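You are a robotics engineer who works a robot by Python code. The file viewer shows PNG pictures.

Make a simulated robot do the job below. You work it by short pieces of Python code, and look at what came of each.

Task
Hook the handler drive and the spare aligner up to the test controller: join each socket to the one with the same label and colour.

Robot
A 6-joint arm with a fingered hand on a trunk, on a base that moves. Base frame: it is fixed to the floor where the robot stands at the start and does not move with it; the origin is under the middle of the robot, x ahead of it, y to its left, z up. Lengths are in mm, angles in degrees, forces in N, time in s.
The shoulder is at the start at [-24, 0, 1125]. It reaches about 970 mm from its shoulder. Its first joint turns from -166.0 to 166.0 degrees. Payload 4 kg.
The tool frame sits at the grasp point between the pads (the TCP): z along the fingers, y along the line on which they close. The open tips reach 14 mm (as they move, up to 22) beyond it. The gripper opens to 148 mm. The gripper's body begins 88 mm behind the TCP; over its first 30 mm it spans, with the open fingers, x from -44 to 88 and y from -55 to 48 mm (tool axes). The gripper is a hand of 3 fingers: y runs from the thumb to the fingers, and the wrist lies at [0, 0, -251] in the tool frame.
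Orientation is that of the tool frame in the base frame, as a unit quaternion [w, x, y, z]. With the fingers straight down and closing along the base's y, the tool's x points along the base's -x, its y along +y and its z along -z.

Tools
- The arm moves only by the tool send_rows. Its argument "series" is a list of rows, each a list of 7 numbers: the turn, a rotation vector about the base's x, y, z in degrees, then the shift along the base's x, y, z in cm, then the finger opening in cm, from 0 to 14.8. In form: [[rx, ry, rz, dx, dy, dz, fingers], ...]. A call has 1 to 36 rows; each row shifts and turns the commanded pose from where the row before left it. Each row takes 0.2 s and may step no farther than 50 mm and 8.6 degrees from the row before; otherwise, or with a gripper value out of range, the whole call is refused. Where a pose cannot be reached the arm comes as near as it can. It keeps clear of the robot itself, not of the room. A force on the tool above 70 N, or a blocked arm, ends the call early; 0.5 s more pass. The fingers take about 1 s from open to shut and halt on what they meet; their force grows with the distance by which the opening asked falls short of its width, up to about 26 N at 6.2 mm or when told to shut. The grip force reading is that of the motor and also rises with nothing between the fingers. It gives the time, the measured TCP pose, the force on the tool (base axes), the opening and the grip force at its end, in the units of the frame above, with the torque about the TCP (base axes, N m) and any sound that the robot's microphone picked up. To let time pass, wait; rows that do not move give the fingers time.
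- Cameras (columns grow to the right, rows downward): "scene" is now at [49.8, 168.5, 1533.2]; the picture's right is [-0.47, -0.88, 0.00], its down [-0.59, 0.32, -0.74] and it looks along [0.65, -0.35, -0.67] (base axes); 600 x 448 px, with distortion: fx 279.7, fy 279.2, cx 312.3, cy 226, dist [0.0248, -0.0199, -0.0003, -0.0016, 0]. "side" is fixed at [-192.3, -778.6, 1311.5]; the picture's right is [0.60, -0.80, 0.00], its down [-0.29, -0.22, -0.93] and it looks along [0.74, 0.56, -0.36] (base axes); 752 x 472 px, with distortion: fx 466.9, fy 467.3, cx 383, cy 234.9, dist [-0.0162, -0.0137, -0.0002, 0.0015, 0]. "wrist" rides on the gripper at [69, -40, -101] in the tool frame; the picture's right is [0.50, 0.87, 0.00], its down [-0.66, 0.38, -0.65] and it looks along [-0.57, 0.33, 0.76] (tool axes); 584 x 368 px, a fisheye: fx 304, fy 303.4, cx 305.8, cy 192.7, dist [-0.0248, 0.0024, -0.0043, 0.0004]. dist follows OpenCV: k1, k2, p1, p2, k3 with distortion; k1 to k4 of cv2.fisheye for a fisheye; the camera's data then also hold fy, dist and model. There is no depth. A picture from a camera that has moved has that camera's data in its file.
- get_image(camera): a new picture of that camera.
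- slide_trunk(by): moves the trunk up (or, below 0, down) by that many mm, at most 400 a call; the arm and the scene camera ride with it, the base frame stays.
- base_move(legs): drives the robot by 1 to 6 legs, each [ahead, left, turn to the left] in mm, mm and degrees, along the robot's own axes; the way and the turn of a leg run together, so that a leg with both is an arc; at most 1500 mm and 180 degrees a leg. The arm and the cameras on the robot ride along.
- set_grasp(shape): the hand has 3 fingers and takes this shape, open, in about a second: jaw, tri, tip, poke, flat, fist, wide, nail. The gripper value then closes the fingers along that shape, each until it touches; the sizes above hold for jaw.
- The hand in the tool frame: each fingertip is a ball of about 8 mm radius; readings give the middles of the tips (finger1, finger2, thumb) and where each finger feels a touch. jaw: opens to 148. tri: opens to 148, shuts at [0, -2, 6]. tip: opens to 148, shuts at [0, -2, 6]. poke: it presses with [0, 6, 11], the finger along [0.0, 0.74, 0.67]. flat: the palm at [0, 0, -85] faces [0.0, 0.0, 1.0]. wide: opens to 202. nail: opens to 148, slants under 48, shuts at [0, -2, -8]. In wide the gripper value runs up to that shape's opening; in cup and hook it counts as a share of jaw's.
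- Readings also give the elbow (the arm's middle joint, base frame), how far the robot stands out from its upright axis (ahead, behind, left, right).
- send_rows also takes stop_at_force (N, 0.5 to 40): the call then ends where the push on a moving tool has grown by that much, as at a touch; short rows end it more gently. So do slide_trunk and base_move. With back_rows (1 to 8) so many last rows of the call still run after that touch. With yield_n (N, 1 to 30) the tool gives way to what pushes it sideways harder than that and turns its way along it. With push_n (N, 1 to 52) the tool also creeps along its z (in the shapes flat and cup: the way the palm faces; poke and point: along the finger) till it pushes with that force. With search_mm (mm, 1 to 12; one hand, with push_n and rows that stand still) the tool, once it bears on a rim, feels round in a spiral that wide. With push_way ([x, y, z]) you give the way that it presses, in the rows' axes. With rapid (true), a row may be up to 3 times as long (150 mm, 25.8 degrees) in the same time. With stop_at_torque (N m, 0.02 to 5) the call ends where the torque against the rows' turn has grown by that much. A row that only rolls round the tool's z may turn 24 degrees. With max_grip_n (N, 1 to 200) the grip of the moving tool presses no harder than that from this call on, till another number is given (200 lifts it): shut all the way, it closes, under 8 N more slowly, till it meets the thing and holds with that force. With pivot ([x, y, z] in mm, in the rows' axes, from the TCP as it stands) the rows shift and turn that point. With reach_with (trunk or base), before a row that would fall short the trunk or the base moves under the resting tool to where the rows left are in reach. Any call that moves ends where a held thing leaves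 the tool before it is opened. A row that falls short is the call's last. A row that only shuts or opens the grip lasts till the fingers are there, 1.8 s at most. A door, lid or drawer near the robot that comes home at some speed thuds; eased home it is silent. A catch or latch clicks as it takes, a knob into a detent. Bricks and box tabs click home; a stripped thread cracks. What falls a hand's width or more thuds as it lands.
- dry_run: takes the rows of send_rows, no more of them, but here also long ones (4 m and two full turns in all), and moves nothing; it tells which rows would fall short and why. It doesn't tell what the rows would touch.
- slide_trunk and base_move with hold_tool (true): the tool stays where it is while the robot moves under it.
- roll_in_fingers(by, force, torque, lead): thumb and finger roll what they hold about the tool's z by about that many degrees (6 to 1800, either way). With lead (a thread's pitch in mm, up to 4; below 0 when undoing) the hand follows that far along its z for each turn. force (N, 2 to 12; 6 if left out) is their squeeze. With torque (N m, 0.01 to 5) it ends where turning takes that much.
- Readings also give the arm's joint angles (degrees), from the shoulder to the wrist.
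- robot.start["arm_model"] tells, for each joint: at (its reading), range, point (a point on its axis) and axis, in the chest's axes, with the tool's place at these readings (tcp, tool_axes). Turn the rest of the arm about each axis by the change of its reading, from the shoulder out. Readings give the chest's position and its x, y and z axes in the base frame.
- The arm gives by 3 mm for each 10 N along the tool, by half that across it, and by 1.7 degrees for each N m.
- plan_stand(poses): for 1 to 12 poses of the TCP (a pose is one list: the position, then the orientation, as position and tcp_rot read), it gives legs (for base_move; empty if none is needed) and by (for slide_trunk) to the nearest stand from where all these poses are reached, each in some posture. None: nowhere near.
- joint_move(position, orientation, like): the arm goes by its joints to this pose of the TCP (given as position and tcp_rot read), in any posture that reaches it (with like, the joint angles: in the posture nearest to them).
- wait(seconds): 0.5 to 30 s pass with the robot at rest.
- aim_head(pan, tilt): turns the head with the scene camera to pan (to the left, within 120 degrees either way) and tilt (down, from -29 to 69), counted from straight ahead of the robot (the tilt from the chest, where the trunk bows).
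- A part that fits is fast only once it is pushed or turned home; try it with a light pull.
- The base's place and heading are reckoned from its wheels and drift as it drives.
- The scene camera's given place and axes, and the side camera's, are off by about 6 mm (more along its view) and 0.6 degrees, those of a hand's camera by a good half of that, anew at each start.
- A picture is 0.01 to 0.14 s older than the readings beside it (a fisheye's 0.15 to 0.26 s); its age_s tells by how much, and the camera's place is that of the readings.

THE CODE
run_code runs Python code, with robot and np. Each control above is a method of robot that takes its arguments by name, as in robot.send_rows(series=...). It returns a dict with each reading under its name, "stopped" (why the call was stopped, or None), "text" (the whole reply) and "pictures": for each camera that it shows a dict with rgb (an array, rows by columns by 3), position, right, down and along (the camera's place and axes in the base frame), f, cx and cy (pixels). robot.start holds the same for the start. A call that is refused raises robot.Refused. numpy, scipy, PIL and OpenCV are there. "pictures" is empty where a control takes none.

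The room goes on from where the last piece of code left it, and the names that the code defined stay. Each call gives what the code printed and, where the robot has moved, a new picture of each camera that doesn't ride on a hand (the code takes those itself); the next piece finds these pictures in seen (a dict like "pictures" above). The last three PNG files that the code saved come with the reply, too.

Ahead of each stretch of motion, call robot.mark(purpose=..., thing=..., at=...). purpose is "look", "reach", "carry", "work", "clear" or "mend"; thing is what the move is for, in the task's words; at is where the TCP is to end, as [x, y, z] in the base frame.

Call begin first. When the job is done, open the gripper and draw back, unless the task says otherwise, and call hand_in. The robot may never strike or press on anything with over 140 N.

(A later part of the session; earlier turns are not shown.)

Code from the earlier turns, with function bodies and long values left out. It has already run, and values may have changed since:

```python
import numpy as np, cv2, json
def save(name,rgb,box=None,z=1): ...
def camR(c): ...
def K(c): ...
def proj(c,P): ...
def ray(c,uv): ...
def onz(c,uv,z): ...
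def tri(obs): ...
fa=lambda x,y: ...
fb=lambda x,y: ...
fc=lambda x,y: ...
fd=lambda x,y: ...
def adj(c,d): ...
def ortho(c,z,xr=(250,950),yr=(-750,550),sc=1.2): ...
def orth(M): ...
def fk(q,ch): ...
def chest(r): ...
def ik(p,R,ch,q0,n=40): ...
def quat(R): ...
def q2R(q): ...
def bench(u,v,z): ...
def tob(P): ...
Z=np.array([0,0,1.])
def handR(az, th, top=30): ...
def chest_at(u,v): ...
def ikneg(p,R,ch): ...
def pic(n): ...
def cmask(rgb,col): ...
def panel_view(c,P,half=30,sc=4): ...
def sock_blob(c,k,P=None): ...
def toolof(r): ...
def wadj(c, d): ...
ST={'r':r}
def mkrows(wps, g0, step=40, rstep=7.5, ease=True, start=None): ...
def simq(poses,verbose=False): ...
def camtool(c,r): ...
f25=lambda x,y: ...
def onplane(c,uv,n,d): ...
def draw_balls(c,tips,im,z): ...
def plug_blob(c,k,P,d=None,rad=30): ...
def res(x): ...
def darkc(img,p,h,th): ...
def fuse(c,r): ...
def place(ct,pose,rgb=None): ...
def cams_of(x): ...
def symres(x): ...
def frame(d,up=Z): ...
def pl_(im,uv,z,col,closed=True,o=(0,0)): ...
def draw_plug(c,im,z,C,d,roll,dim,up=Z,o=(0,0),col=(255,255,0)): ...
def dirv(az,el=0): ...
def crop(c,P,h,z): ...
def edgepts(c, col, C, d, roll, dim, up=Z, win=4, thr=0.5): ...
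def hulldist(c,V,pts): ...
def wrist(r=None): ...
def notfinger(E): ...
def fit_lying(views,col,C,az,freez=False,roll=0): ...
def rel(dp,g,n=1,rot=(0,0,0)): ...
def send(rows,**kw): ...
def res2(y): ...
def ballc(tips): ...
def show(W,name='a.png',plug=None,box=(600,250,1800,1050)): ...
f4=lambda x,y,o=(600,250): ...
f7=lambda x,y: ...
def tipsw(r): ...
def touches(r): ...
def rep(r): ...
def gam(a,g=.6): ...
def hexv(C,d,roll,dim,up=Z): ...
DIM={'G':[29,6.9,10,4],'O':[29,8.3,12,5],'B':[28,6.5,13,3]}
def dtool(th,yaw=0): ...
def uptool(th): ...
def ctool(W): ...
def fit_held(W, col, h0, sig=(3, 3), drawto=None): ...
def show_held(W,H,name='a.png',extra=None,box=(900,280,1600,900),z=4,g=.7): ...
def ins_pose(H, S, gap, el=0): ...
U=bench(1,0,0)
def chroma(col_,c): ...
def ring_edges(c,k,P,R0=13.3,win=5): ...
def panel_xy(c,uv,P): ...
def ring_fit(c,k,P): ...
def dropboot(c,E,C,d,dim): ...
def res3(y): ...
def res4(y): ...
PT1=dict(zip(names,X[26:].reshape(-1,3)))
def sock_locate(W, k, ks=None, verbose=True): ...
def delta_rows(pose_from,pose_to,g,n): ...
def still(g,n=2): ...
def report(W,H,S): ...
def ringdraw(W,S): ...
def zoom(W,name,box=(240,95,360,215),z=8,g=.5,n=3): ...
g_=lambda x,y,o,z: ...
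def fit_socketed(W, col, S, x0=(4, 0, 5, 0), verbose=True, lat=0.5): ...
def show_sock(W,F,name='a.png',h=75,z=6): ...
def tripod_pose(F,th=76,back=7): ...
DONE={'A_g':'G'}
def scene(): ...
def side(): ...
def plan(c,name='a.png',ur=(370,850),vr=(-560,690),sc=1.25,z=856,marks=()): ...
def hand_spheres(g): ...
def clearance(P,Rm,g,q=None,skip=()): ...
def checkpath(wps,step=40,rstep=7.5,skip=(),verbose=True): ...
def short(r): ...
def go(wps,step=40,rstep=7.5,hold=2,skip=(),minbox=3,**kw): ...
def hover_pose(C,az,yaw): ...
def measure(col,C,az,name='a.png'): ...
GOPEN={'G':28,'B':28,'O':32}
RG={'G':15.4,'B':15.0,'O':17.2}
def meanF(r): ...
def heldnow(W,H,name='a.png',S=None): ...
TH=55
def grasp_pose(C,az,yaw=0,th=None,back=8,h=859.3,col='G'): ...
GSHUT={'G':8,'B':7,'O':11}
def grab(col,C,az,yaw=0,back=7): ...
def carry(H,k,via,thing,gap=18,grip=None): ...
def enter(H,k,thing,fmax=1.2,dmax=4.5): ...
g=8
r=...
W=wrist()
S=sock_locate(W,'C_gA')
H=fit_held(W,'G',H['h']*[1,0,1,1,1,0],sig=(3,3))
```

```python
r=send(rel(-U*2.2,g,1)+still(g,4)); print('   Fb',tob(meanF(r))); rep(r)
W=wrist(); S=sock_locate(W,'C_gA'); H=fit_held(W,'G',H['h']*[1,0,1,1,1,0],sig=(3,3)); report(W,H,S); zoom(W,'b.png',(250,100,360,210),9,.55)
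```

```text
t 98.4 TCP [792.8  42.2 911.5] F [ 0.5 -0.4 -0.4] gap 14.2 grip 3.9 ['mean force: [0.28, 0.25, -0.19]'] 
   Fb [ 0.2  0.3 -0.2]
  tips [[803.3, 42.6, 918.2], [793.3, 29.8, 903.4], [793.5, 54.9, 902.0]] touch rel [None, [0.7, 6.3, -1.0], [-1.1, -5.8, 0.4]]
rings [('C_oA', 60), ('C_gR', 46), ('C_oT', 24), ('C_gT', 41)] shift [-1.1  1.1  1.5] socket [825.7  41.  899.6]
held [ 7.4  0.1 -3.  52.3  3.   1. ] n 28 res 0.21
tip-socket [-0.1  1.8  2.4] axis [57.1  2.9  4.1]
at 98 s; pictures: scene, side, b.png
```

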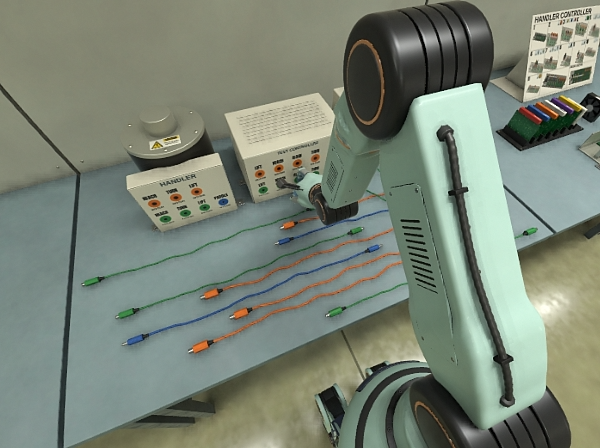

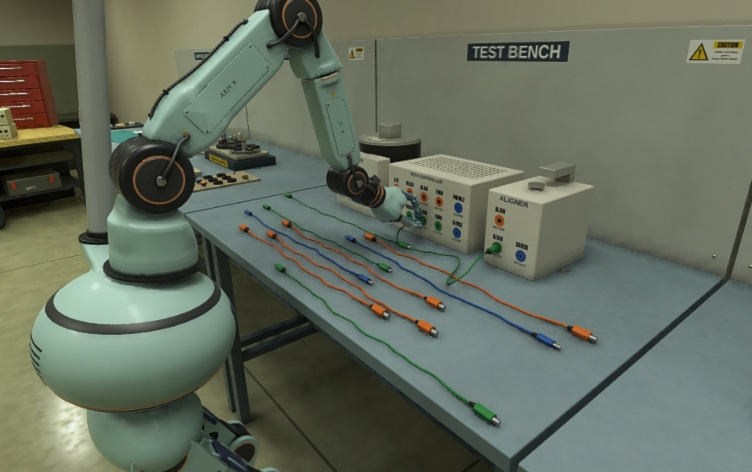

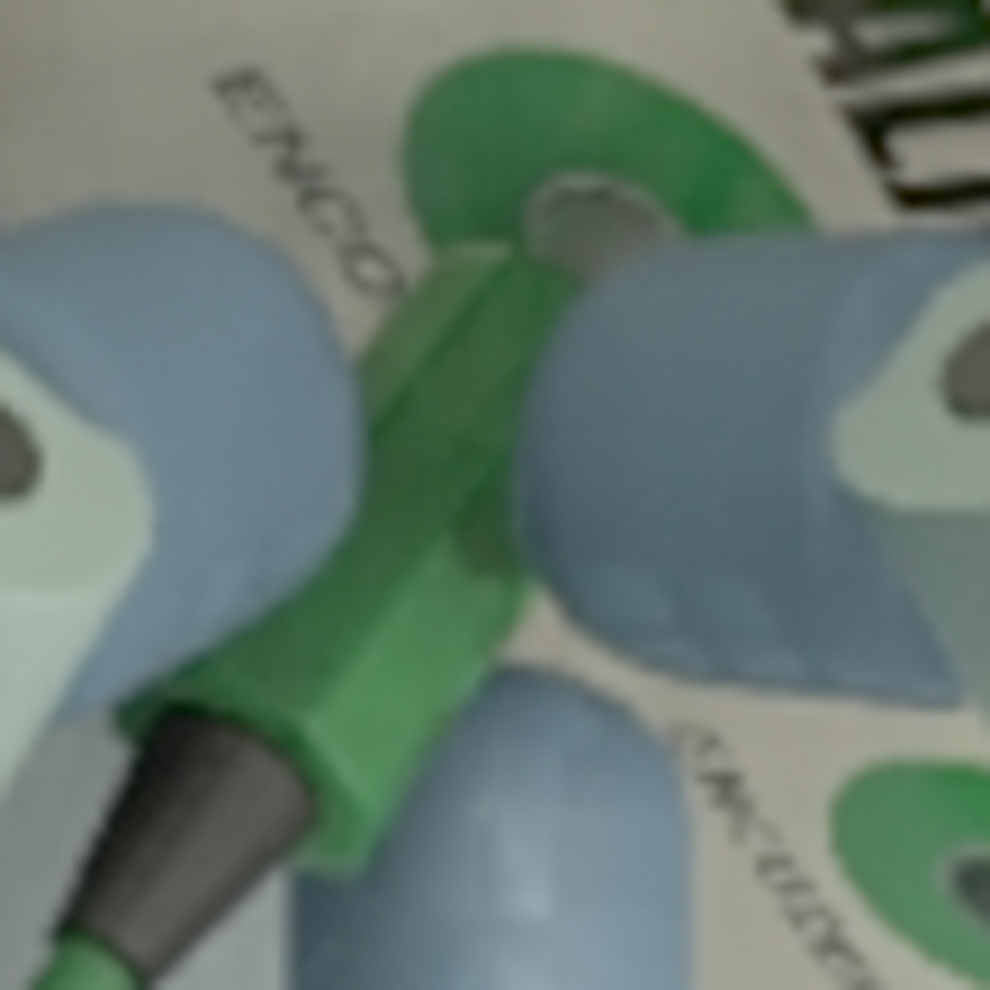

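```python
import inspect
W=wrist()
report(W,H,S)
```

```text
tip-socket [-0.1  1.8  2.4] axis [57.1  2.9  4.1]
at 98 s; pictures: none, as the robot has not moved
```

```python
print(GSHUT,GOPEN,RG,TH)
S3=sock_locate(W,'C_gA'); H3=fit_held(W,'G',H['h']*[1,0,1,1,1,0],sig=(3,3)); report(W,H3,S3)
zoom(W,'b.png',(250,100,360,210),9,.55)
show_held(W,H3,'a.png',ringdraw(W,S3))
save('c.png',W['rgb'],None,2)
print(ST['r']['text'])
```

```text
{'G': 8, 'B': 7, 'O': 11} {'G': 28, 'B': 28, 'O': 32} {'G': 15.4, 'B': 15.0, 'O': 17.2} 55
rings [('C_oA', 60), ('C_gR', 46), ('C_gA', 22), ('C_oT', 24), ('C_gT', 35)] shift [-1.2  1.1  1.5] socket [825.7  41.  899.6]
held [ 7.4  0.1 -3.1 51.3  3.2  0.9] n 29 res 0.21
tip-socket [-0.1  1.9  2.7] axis [57.   3.1  5. ]
time: 98.4
position: [779.8, -149.2, 911.5]
tcp_rot: [0.178, 0.873, 0.122, 0.437]
contact_force: [0.4, -0.5, -0.4]
mean force: [0.28, 0.25, -0.19]
torque: [0.0, 0.0, -0.03]
finger_gap: 14.2
grasp_force: 3.9
shape: tip
fingertips: [[10.1, 5.3, 5.0], [-11.8, 7.5, 5.0], [-0.2, -14.8, 5.8]]
touch: [-, [-9.0, 1.8, 6.1], [-3.3, -9.9, 4.7]]
joint angles: [1.7, 34.7, 0.0, 123.9, -2.5, -42.5, 60.9]
elbow: [464.4, -66.9, 1376.4]
joints allow a turn about the tool's z of: [110.0, -230.0]
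trunk travel left (down, up): [-275.0, 42.0]
robot x, y, heading: [218.3, 7.0, -14.2]
stands out: [604.0, 278.0, 353.0, 260.0]
chest position: [165.6, 18.5, 1129.9]
chest axes: [[0.9606, -0.2443, -0.1323], [0.2464, 0.9692, 0.0], [0.1282, -0.0326, 0.9912]]
head pan, tilt: [-22.1, 55.1]
at 98 s; pictures: b.png, a.png, c.png
```

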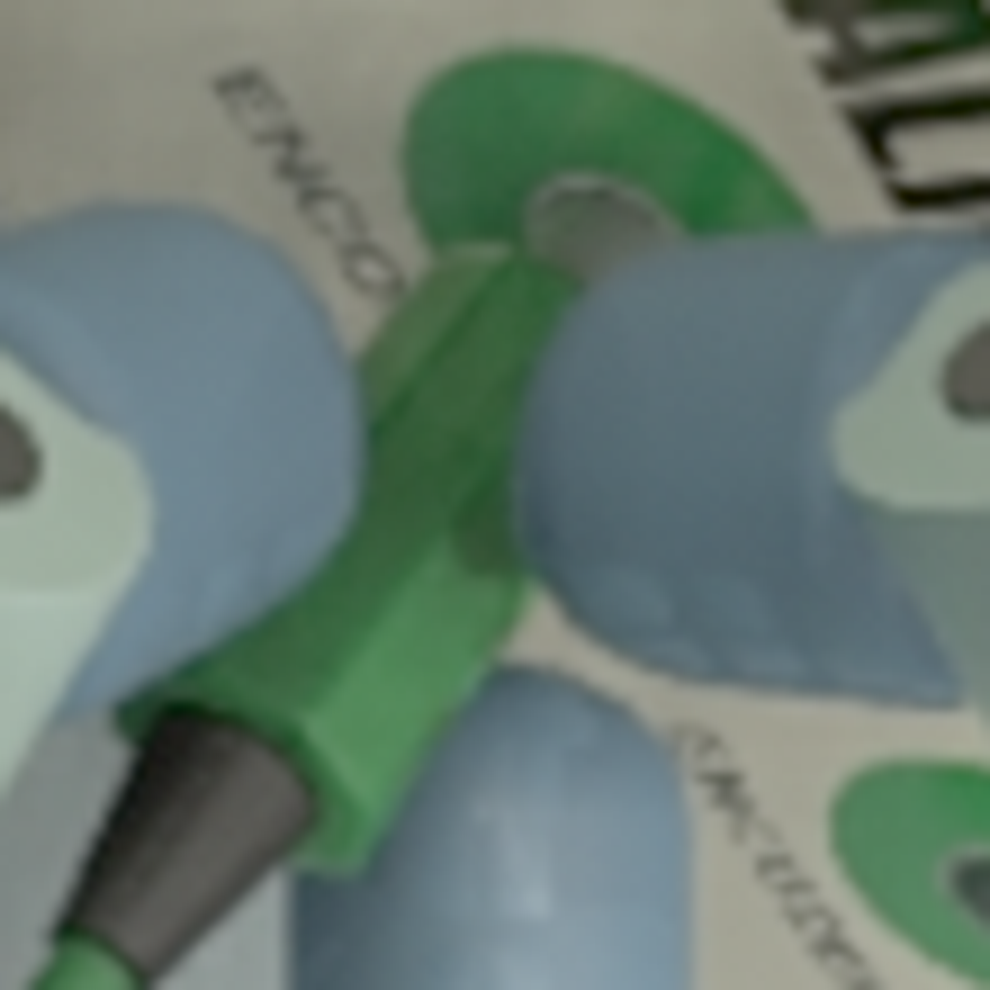

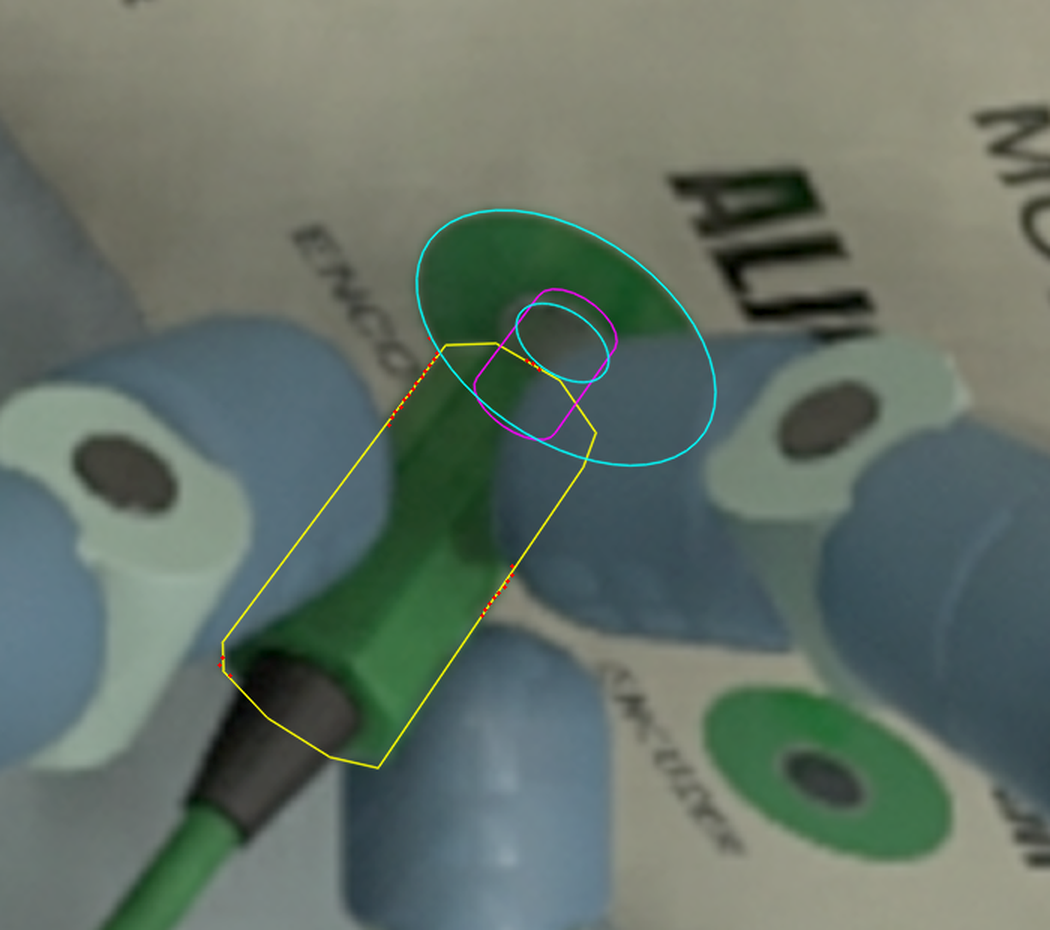

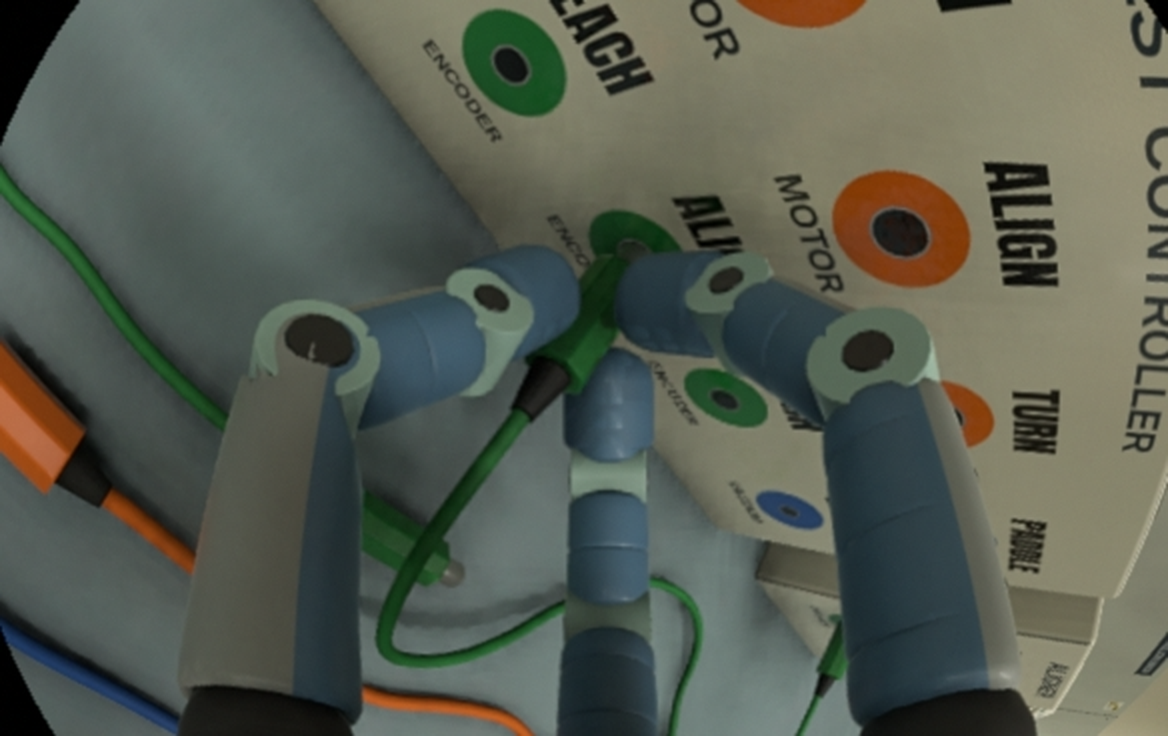

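```python
robot.mark(purpose='work',thing='green ALIGN lead, controller end',at=[float(a) for a in ins_pose(H3,S3,-3)[0]])
g=0
r=send(rel(U*2.2,g,2)+rel(U*1.5,g,2)+still(g,3),max_grip_n=10); rep(r); print(tob(meanF(r)))
W=wrist(); S3=sock_locate(W,'C_gA'); H3=fit_held(W,'G',H3['h']*[1,0,1,1,1,0],sig=(3,3)); report(W,H3,S3)
zoom(W,'b.png',(250,100,360,210),9,.55)
```

```text
t 99.9 TCP [797.2  42.6 912.1] F [-3.3  0.4  0.5] gap 13.6 grip 10.0 ['mean force: [-3.12, 0.49, 0.12]'] 
  tips [[801.1, 42.3, 916.2], [798.6, 31.1, 903.8], [796.7, 55.7, 902.5]] touch rel [[2.8, -1.2, -7.2], [1.5, 5.2, 0.5], [0.5, -5.4, 0.8]]
[-3.1 -0.3  0.1]
rings [('C_oA', 60), ('C_gR', 48), ('C_gA', 25), ('C_oT', 27)] shift [0.1 1.7 1.3] socket [826.9  41.5 899.3]
held [ 6.3 -0.1 -1.4 54.8  3.7  2.7] n 22 res 0.21
tip-socket [1.2 2.6 2.9] axis [57.2  3.6  1.5]
at 100 s; pictures: scene, side, b.png
```

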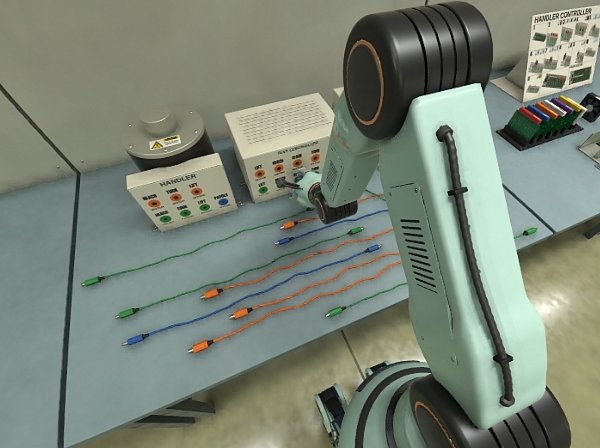

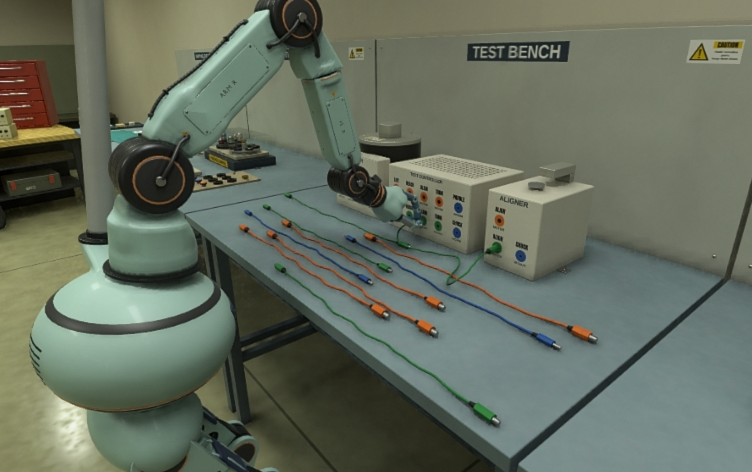

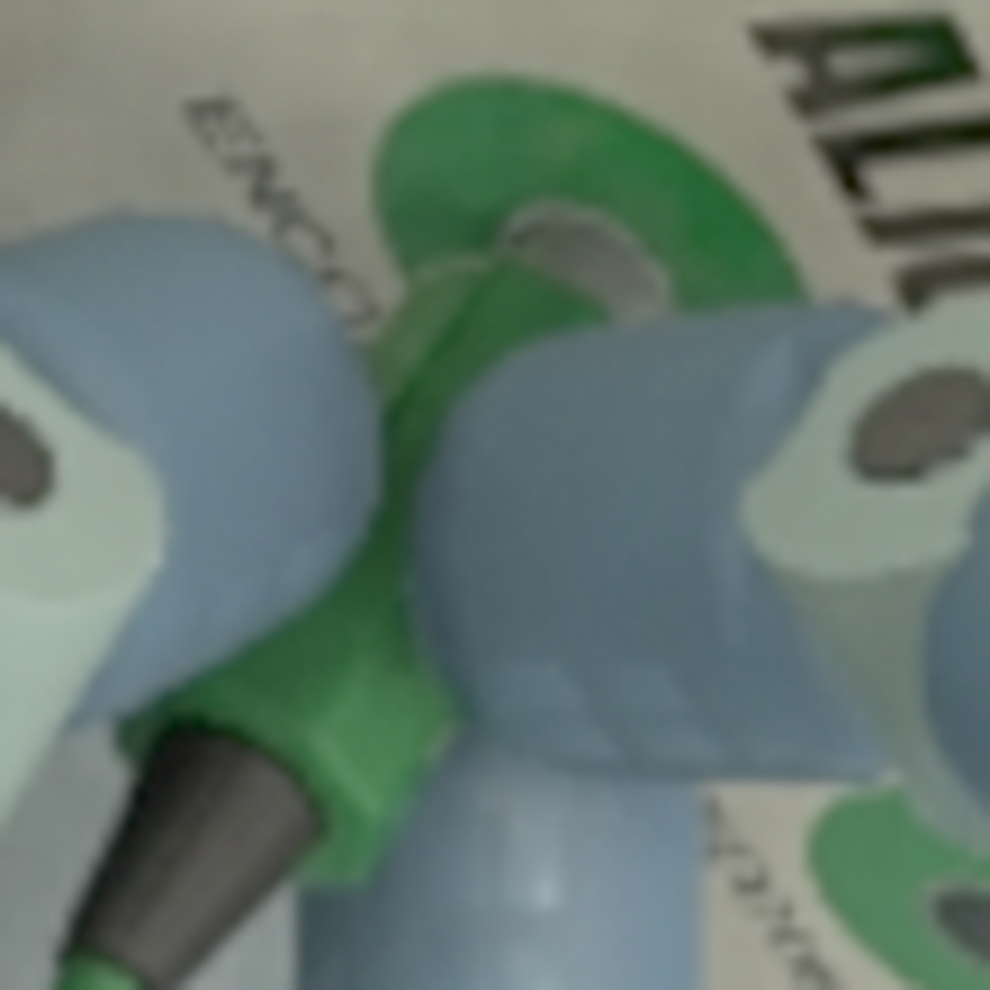

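```python
r=send(rel(U*3.0,g,3)+still(g,2)); rep(r); print(tob(meanF(r)))
W=wrist(); S3=sock_locate(W,'C_gA'); H3=fit_held(W,'G',H3['h']*[1,0,1,1,1,0],sig=(3,3)); report(W,H3,S3)
zoom(W,'b.png',(250,100,360,210),9,.55)
```

```text
t 101.0 TCP [798.4  42.  912.2] F [-7.6  0.2  0.2] gap 13.6 grip 10.1 ['mean force: [-6.61, 1.29, 0.41]'] 
  tips [[802.2, 42.1, 915.6], [799.8, 30.5, 903.9], [797.9, 55.1, 902.6]] touch rel [[4.0, -2.4, -6.4], [-0.1, 4.4, 0.2], [-0.2, -6.1, 0.9]]
[-6.7 -0.3  0.4]
rings [('C_oA', 60), ('C_gR', 50), ('C_oT', 24), ('C_gT', 20)] shift [-0.5  1.7  1.7] socket [826.4  41.6 899.8]
held [ 5.5 -0.1 -1.1 54.9  3.1 -4.5] n 14 res 0.2
tip-socket [2.4 2.4 3.3] axis [57.2  3.   1.3]
at 101 s; pictures: scene, side, b.png
```

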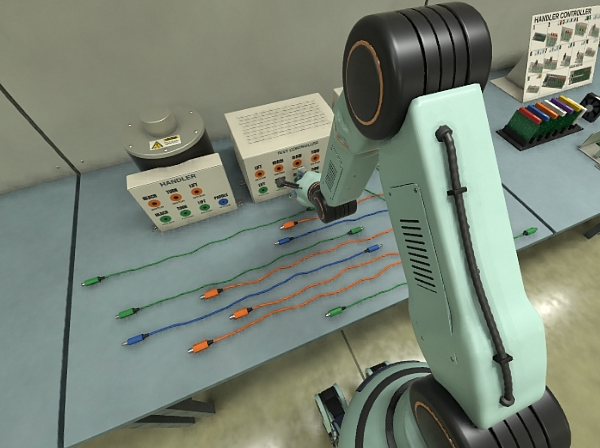

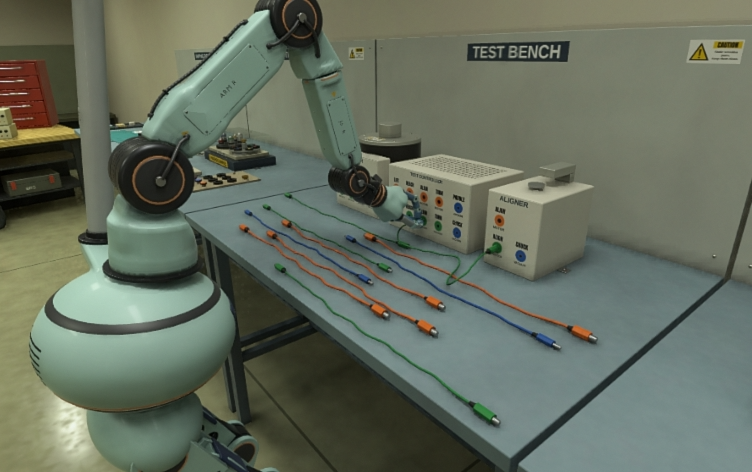

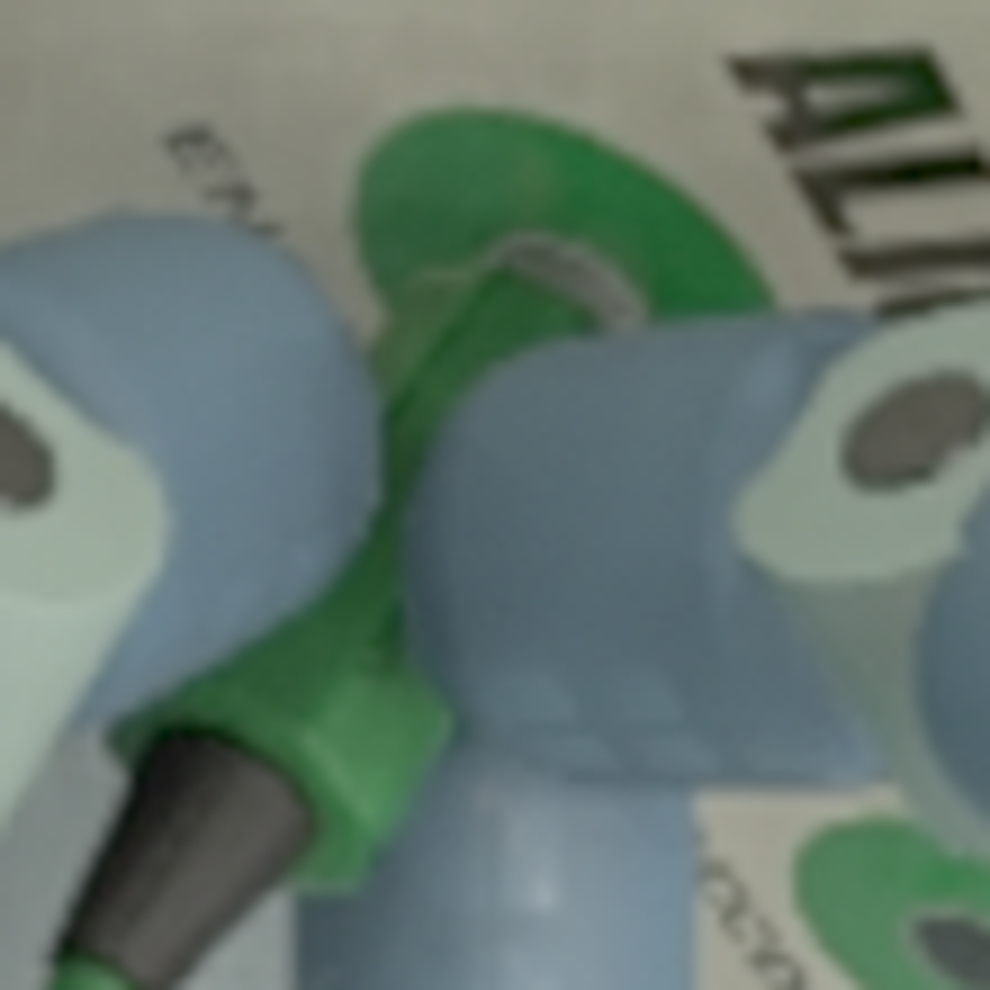

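```python
r=send(rel(U*5.0,g,4)+still(g,2),max_grip_n=11); rep(r); print(tob(meanF(r)))
W=wrist(); S3=sock_locate(W,'C_gA'); H3=fit_held(W,'G',H3['h']*[1,0,1,1,1,0],sig=(3,3)); report(W,H3,S3)
zoom(W,'b.png',(250,100,360,210),9,.55)
```

```text
t 102.3 TCP [800.8  41.1 912.5] F [-12.2  -0.7   1.6] gap 13.6 grip 11.0 ['mean force: [-11.16, 3.16, 1.01]'] 
  tips [[804.5, 41.3, 915.9], [801.7, 30.2, 902.4], [800.3, 54.2, 902.9]] touch rel [[3.4, -1.2, -7.9], [-0.2, 4.8, 0.1], [0.7, -6.3, 0.3]]
[-11.6   0.4   1. ]
rings [('C_oA', 60), ('C_gR', 52), ('C_oT', 22), ('C_gT', 25)] shift [-0.4  1.3  0.7] socket [826.5  41.1 898.9]
held [ 5.9 -0.  -1.  55.2  3.5 -0. ] n 5 res 1.42
tip-socket [4.3 2.9 2.7] axis [57.2  3.4  0.8]
at 102 s; pictures: scene, side, b.png
```

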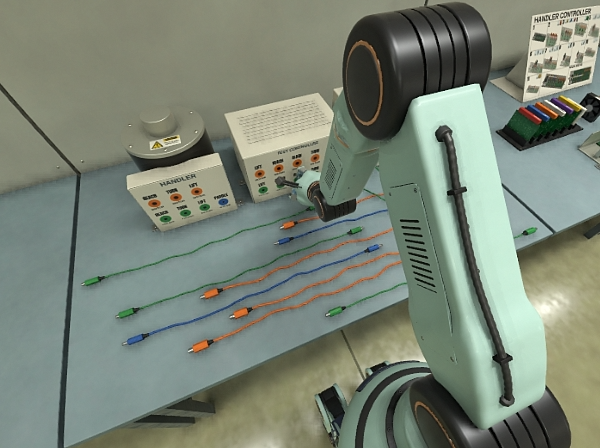

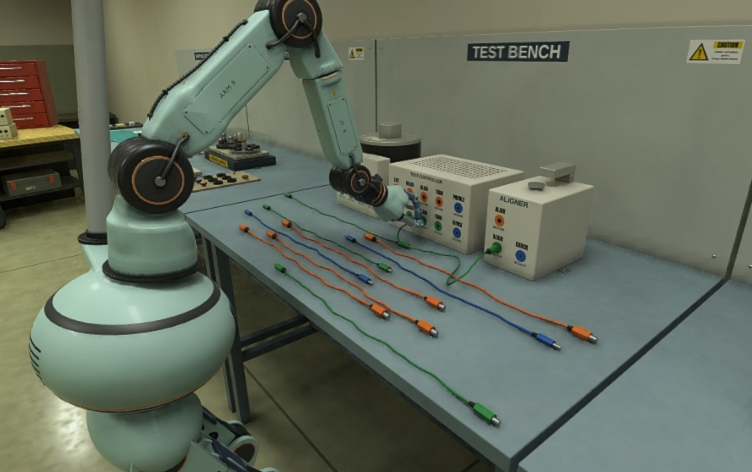

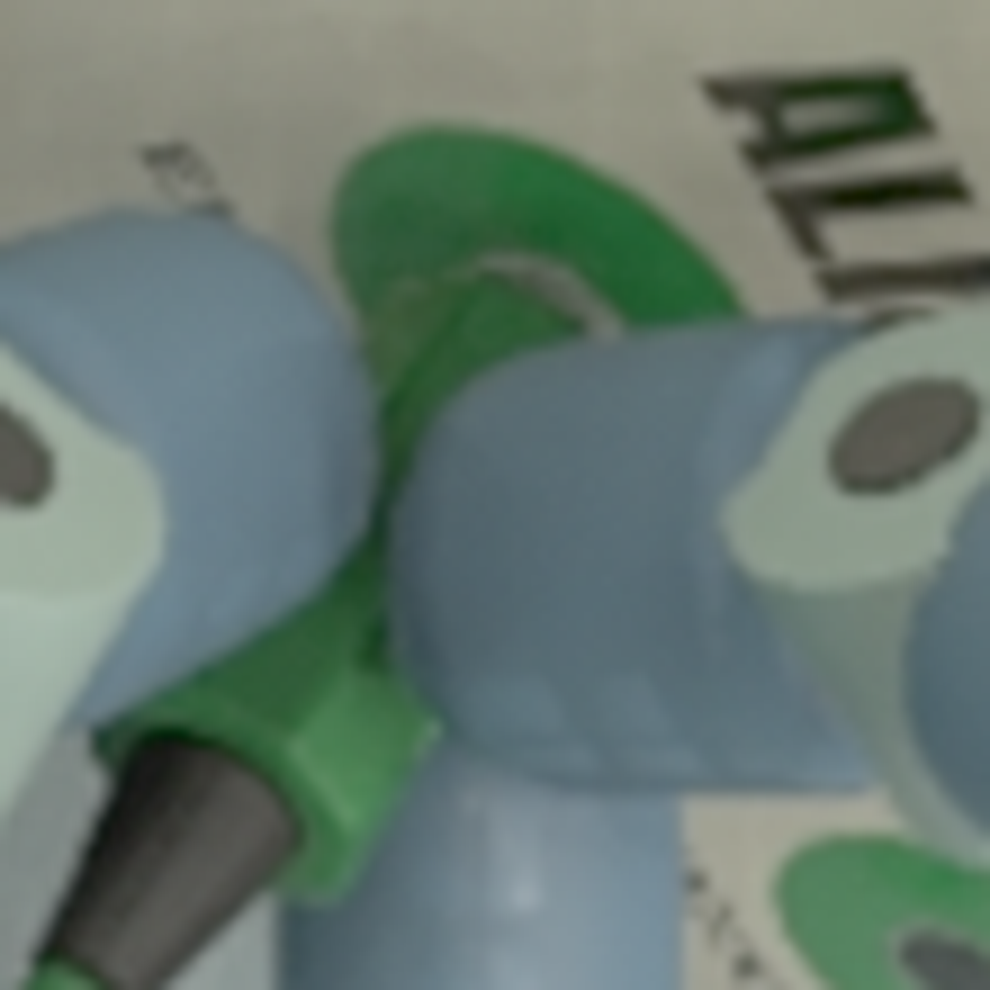

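```python
r=send(rel(U*4.5,g,3)+still(g,2),max_grip_n=13); rep(r); print(tob(meanF(r))); print([l for l in r['text'].split('\n') if 'hear' in l])
W=wrist(); S3=sock_locate(W,'C_gA')
zoom(W,'b.png',(250,100,360,210),9,.55)
```

```text
t 103.4 TCP [804.6  41.5 912.1] F [-11.   -0.9   1.2] gap 14.1 grip 12.4 ['mean force: [-11.35, 2.2, 1.48]', 'heard: snap'] 
  tips [[807.7, 41.8, 915.1], [805.1, 30.3, 903.2], [804.1, 54.7, 902.5]] touch rel [[3.2, -0.1, -7.9], [0.3, 4.6, -1.0], [0.0, -5.5, 1.5]]
[-11.5  -0.6   1.5]
['heard: snap']
rings [('C_oA', 52), ('C_gR', 59)] shift [-1.1  1.7  1.1] socket [825.8  41.5 899.2]
at 103 s; pictures: scene, side, b.png
```

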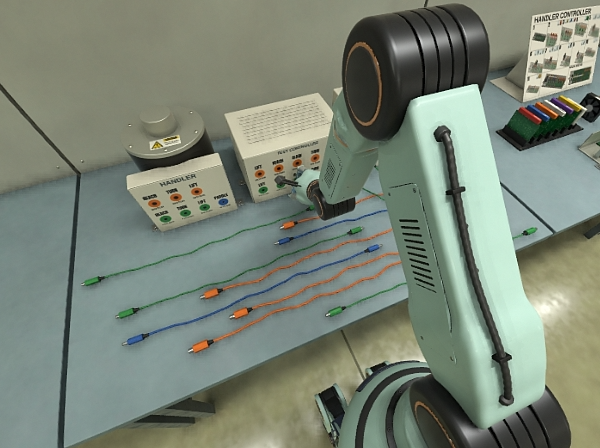

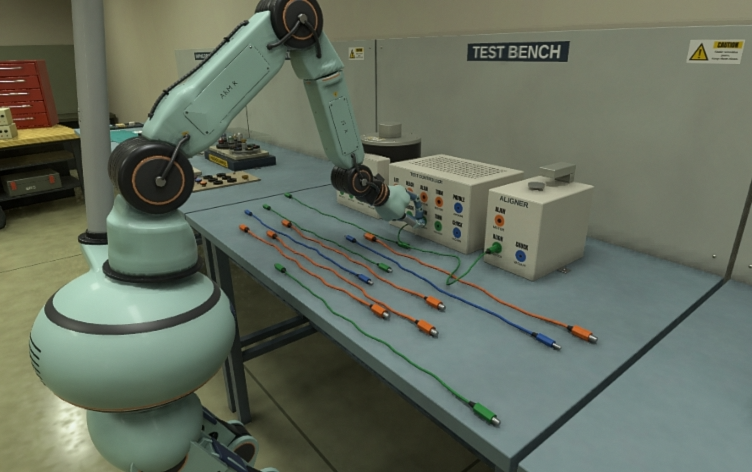

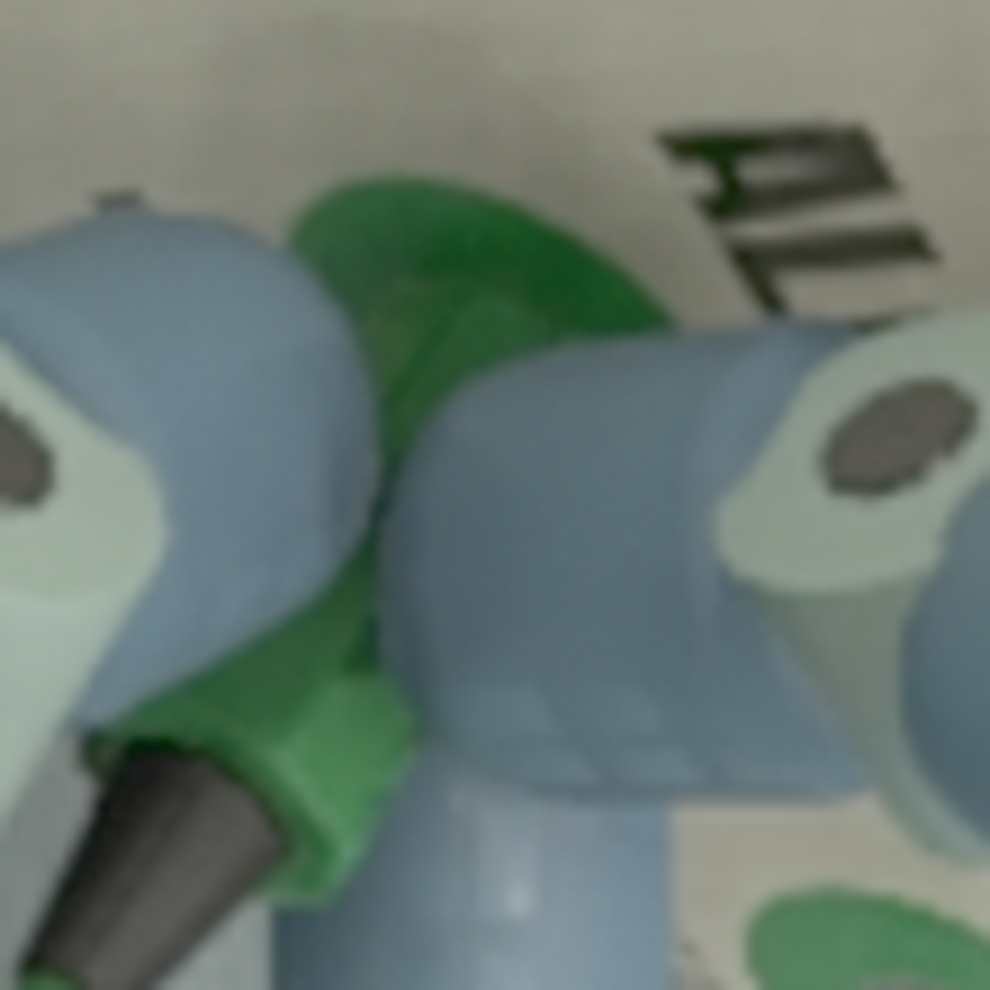

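```python
DONE['C_gA']='G'
def release(col,thing,tail=(-34,0,42),g=None):
    r=ST['r']; F=tob(meanF(r)); g=g or GOPEN[col]; p0,R0=toolof(r)
    un=bench(float(np.clip(F[0]*.62,-10,0)),float(np.clip(F[1]*.5,-2,2)),float(np.clip(F[2]*.5,-3,3)))
    robot.mark(purpose='clear',thing=thing,at=[float(a) for a in p0+bench(-16+tail[0],tail[1],tail[2])])
    r=send(rel(un,0,1)+rel(-U*2,g,2)+rel(-U*14,g,2)+rel(bench(*tail),g,2)+still(g,2)); return r
r=release('G','green ALIGN lead')
W=wrist(); save('c.png',W['rgb'],None,2)
```

```text
t 105.4 TCP [751.1  41.2 954.3] F [ 0.   0.7 -0.7] gap 29.2 grip 0.1 ['mean force: [-0.53, 0.22, -0.23]'] 
at 105 s; pictures: scene, side, c.png
```

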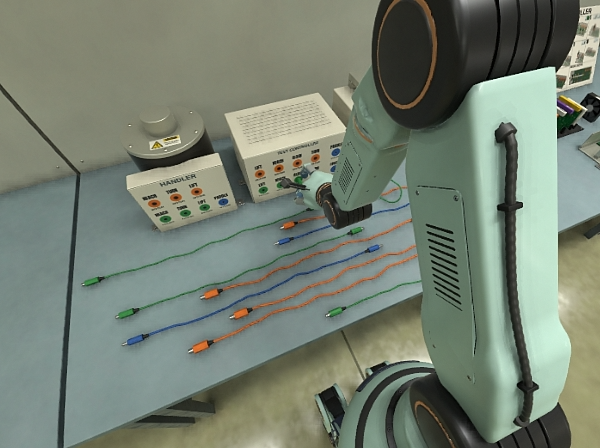

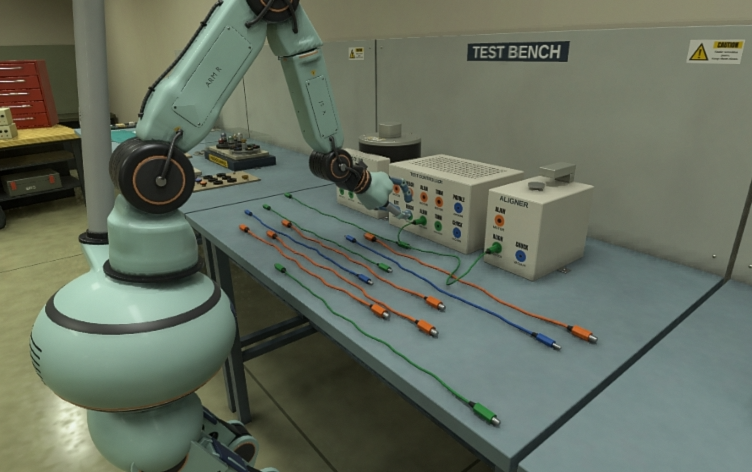

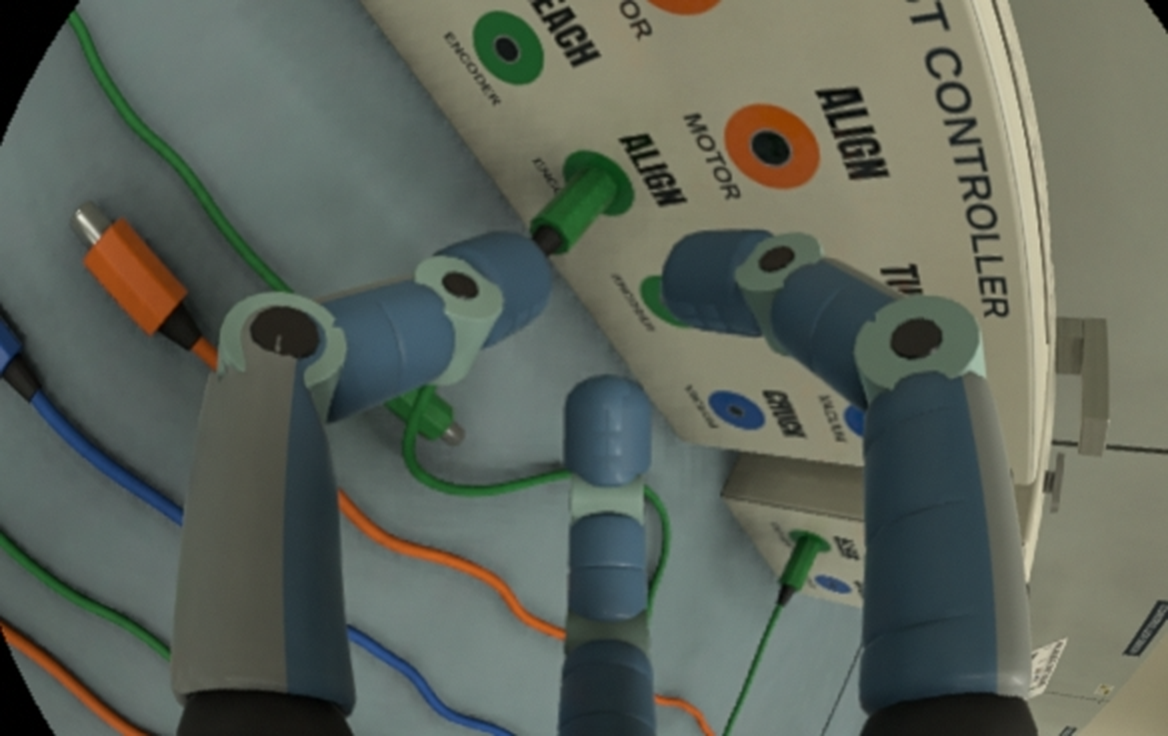

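```python
sd=side(); sc_=scene()
a=np.mean([pic('side')['rgb'] for _ in range(4)],0); save('a.png',gam(a,.7),(360,190,520,300),6)
plan(W,'b.png',(640,830),(-120,160),3.5)
C,az=measure('G',PT1['G2R'],-90,'c.png')
print([k for k in PT1])
```

```text
plug [724.7  16.8 857.5] 47.9 moved [-10.   -7.3  -0. ] n 13 res 0.35
['H_oR', 'H_oT', 'H_oL', 'H_gR', 'H_gT', 'H_gL', 'H_bP', 'C_oL', 'C_oR', 'C_oA', 'C_bP', 'C_gL', 'C_gR', 'C_gA', 'C_bC', 'A_o', 'A_g', 'A_bC', 'C_oT', 'C_gT', 'G1L', 'G1R', 'G2L', 'G2R', 'O1L', 'O1R', 'B1L', 'B1R', 'G3L', 'G3R', 'O2L', 'O2R', 'B2L', 'B2R', 'O3L', 'O3R', 'O4L', 'O4R', 'G4L', 'G4R']
at 105 s; pictures: a.png, b.png, c.png
```

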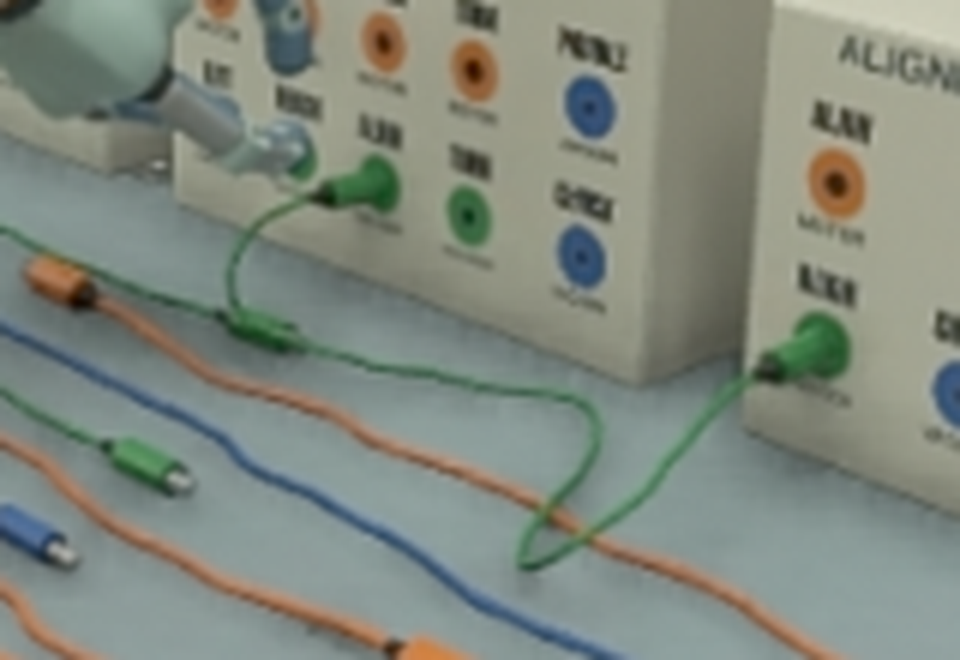

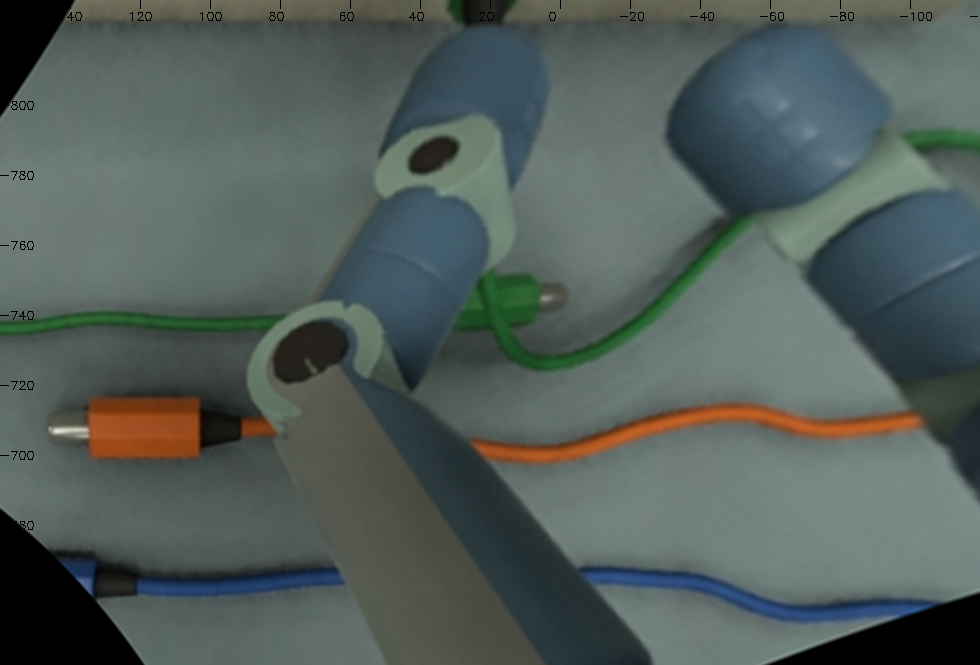

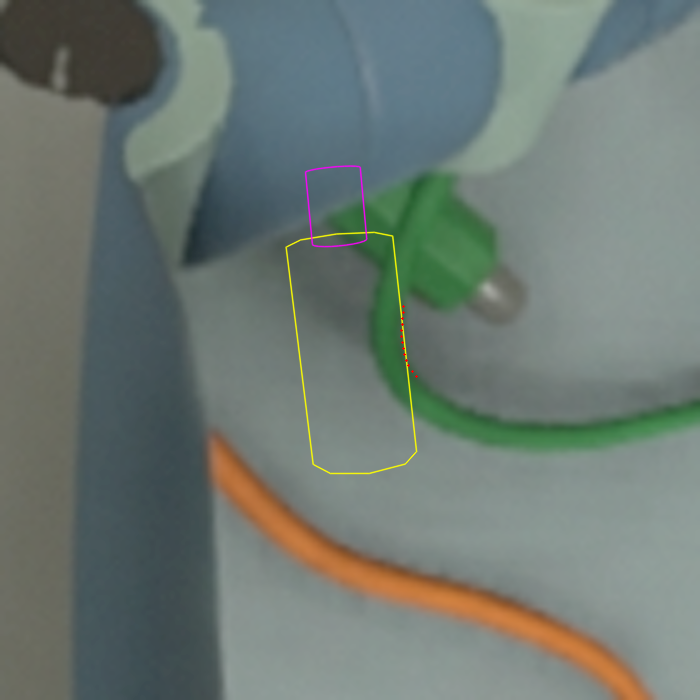

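```python
sp=np.array([(318,195),(290,203),(262,222),(240,250),(231,280),(236,305),(255,325),(280,338),(305,348),(340,358),(380,370),(430,378),(480,388),(530,392),(570,398),(595,415)])/6+[360,190]-.5
wp=np.array([(428,388),(417,412),(409,440),(413,468),(435,486),(475,492),(520,484),(562,474),(650,492),(666,520),(662,570)])/2-.5
from scipy.interpolate import interp1d
sd_=interp1d(np.arange(len(sp)),sp,axis=0)(np.linspace(0,len(sp)-1,300))
for w in wp:
    zs=np.linspace(850,905,111); P=np.array([onz(W,w,z) for z in zs]); uv=proj(sd,P); d=np.linalg.norm(uv[:,None]-sd_[None],axis=2).min(1)
    loc=[i for i in range(1,110) if d[i]<=d[i-1] and d[i]<=d[i+1] and d[i]<1]
    print(w,[(tob(P[i]).round(0).tolist(),round(d[i],1)) for i in loc])
print(tob(onz(W,np.array([452,433])/2-.5,857.4)))
```

```text
[213.5 193.5] [([[741.0, 36.0, 887.0]], np.float64(0.1))]
[208.  205.5] [([[742.0, 20.0, 856.0]], np.float64(0.0)), ([[735.0, 32.0, 882.0]], np.float64(0.1))]
[204.  219.5] [([[730.0, 21.0, 868.0]], np.float64(0.1)), ([[728.0, 25.0, 876.0]], np.float64(0.1))]
[206.  233.5] [([[723.0, 17.0, 874.0]], np.float64(0.0))]
[217.  242.5] [([[724.0, 3.0, 868.0]], np.float64(0.1)), ([[720.0, 16.0, 889.0]], np.float64(0.0))]
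[237.  245.5] [([[734.0, -15.0, 862.0]], np.float64(0.1)), ([[724.0, 13.0, 902.0]], np.float64(0.1))]
[259.5 241.5] [([[749.0, -35.0, 856.0]], np.float64(0.1))]
[280.5 236.5] [([[767.0, -54.0, 852.0]], np.float64(0.2))]
[324.5 245.5] [([[793.0, -107.0, 854.0]], np.float64(0.1))]
[332.5 259.5] [([[789.0, -127.0, 854.0]], np.float64(0.5))]
[330.5 284.5] [([[761.0, -124.0, 870.0]], np.float64(0.1))]
[[744.8   4.1 857.4]]
at 105 s; pictures: none, as the robot has not moved
```

```python
cab=np.array([(785,41,898),(763,40,895),(741,36,887),(735,32,882),(728,25,876),(723,17,872),(724,3,868),(734,-15,862),(749,-35,856)],float)
cabd=interp1d(np.arange(len(cab)),cab,axis=0)(np.linspace(0,len(cab)-1,80))
C=bench(743,21.5,857.4); az=-85
im,o=crop(W,C,70,6); im=gam(im,.7); draw_plug(W,im,6,C,dirv(az),0,DIM['G'],o=o); save('a.png',im)
for yaw in(5,10,15,20):
    pg,Rg=grasp_pose(C,az,yaw,back=7)
    for g_,off in((28,0),(28,25),(13,0)):
        P=pg-off*dirv(az+yaw); hs=hand_spheres(g_); B=tob(hs[:,:3]@Rg.T+P); d=np.linalg.norm(B[:,None]-cabd[None],axis=2).min(1)-hs[:,3]-2
        q=ikneg(P,Rg) if False else None
        print(yaw,g_,off,'cable',d.min().round(1),d.argmin(),B[d.argmin()].round(0),{k:(round(float(v[0]),1),*v[1:]) for k,v in clearance(P,Rg,g_).items()})
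```

```text
5 28 0 cable 6.8 10 [723.  27. 856.] {'box': (4.8, np.int64(34)), 'table': (-3.6, np.int64(10)), 'plug': (29.9, np.int64(23), 'C_gA')}
5 28 25 cable -8.5 0 [741.  36. 883.] {'box': (9.1, np.int64(34)), 'table': (-3.6, np.int64(10)), 'plug': (30.1, np.int64(2), 'C_gA')}
5 13 0 cable 4.5 10 [730.  26. 859.] {'box': (4.8, np.int64(34)), 'table': (-0.6, np.int64(10)), 'plug': (28.3, np.int64(24), 'C_gA')}
10 28 0 cable 6.1 10 [724.  25. 856.] {'box': (11.7, np.int64(34)), 'table': (-3.6, np.int64(10)), 'plug': (31.3, np.int64(23), 'C_gA')}
10 28 25 cable -8.8 0 [740.  36. 883.] {'box': (18.1, np.int64(34)), 'table': (-3.6, np.int64(10)), 'plug': (30.9, np.int64(2), 'C_gA')}
10 13 0 cable 4.3 10 [730.  25. 859.] {'box': (11.7, np.int64(34)), 'table': (-0.6, np.int64(10)), 'plug': (29.9, np.int64(23), 'C_gA')}
15 28 0 cable 5.4 10 [724.  23. 856.] {'box': (19.0, np.int64(34)), 'table': (-3.6, np.int64(10)), 'plug': (31.4, np.int64(2), 'C_gA')}
15 28 25 cable -9.2 0 [740.  36. 883.] {'box': (27.5, np.int64(34)), 'table': (-3.6, np.int64(10)), 'plug': (31.7, np.int64(2), 'C_gA')}
15 13 0 cable 3.8 11 [725.  27. 860.] {'box': (19.0, np.int64(34)), 'table': (-0.6, np.int64(10)), 'plug': (30.3, np.int64(3), 'C_gA')}
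20 28 0 cable 5.0 10 [724.  22. 856.] {'box': (26.6, np.int64(34)), 'table': (-3.6, np.int64(10)), 'plug': (30.1, np.int64(2), 'C_gA')}
20 28 25 cable -9.5 0 [739.  35. 883.] {'box': (37.1, np.int64(34)), 'table': (-3.6, np.int64(10)), 'plug': (32.4, np.int64(2), 'C_gA')}
20 13 0 cable 3.1 11 [725.  26. 860.] {'box': (26.6, np.int64(34)), 'table': (-0.6, np.int64(10)), 'plug': (29.4, np.int64(3), 'C_gA')}
at 105 s; pictures: a.png
```

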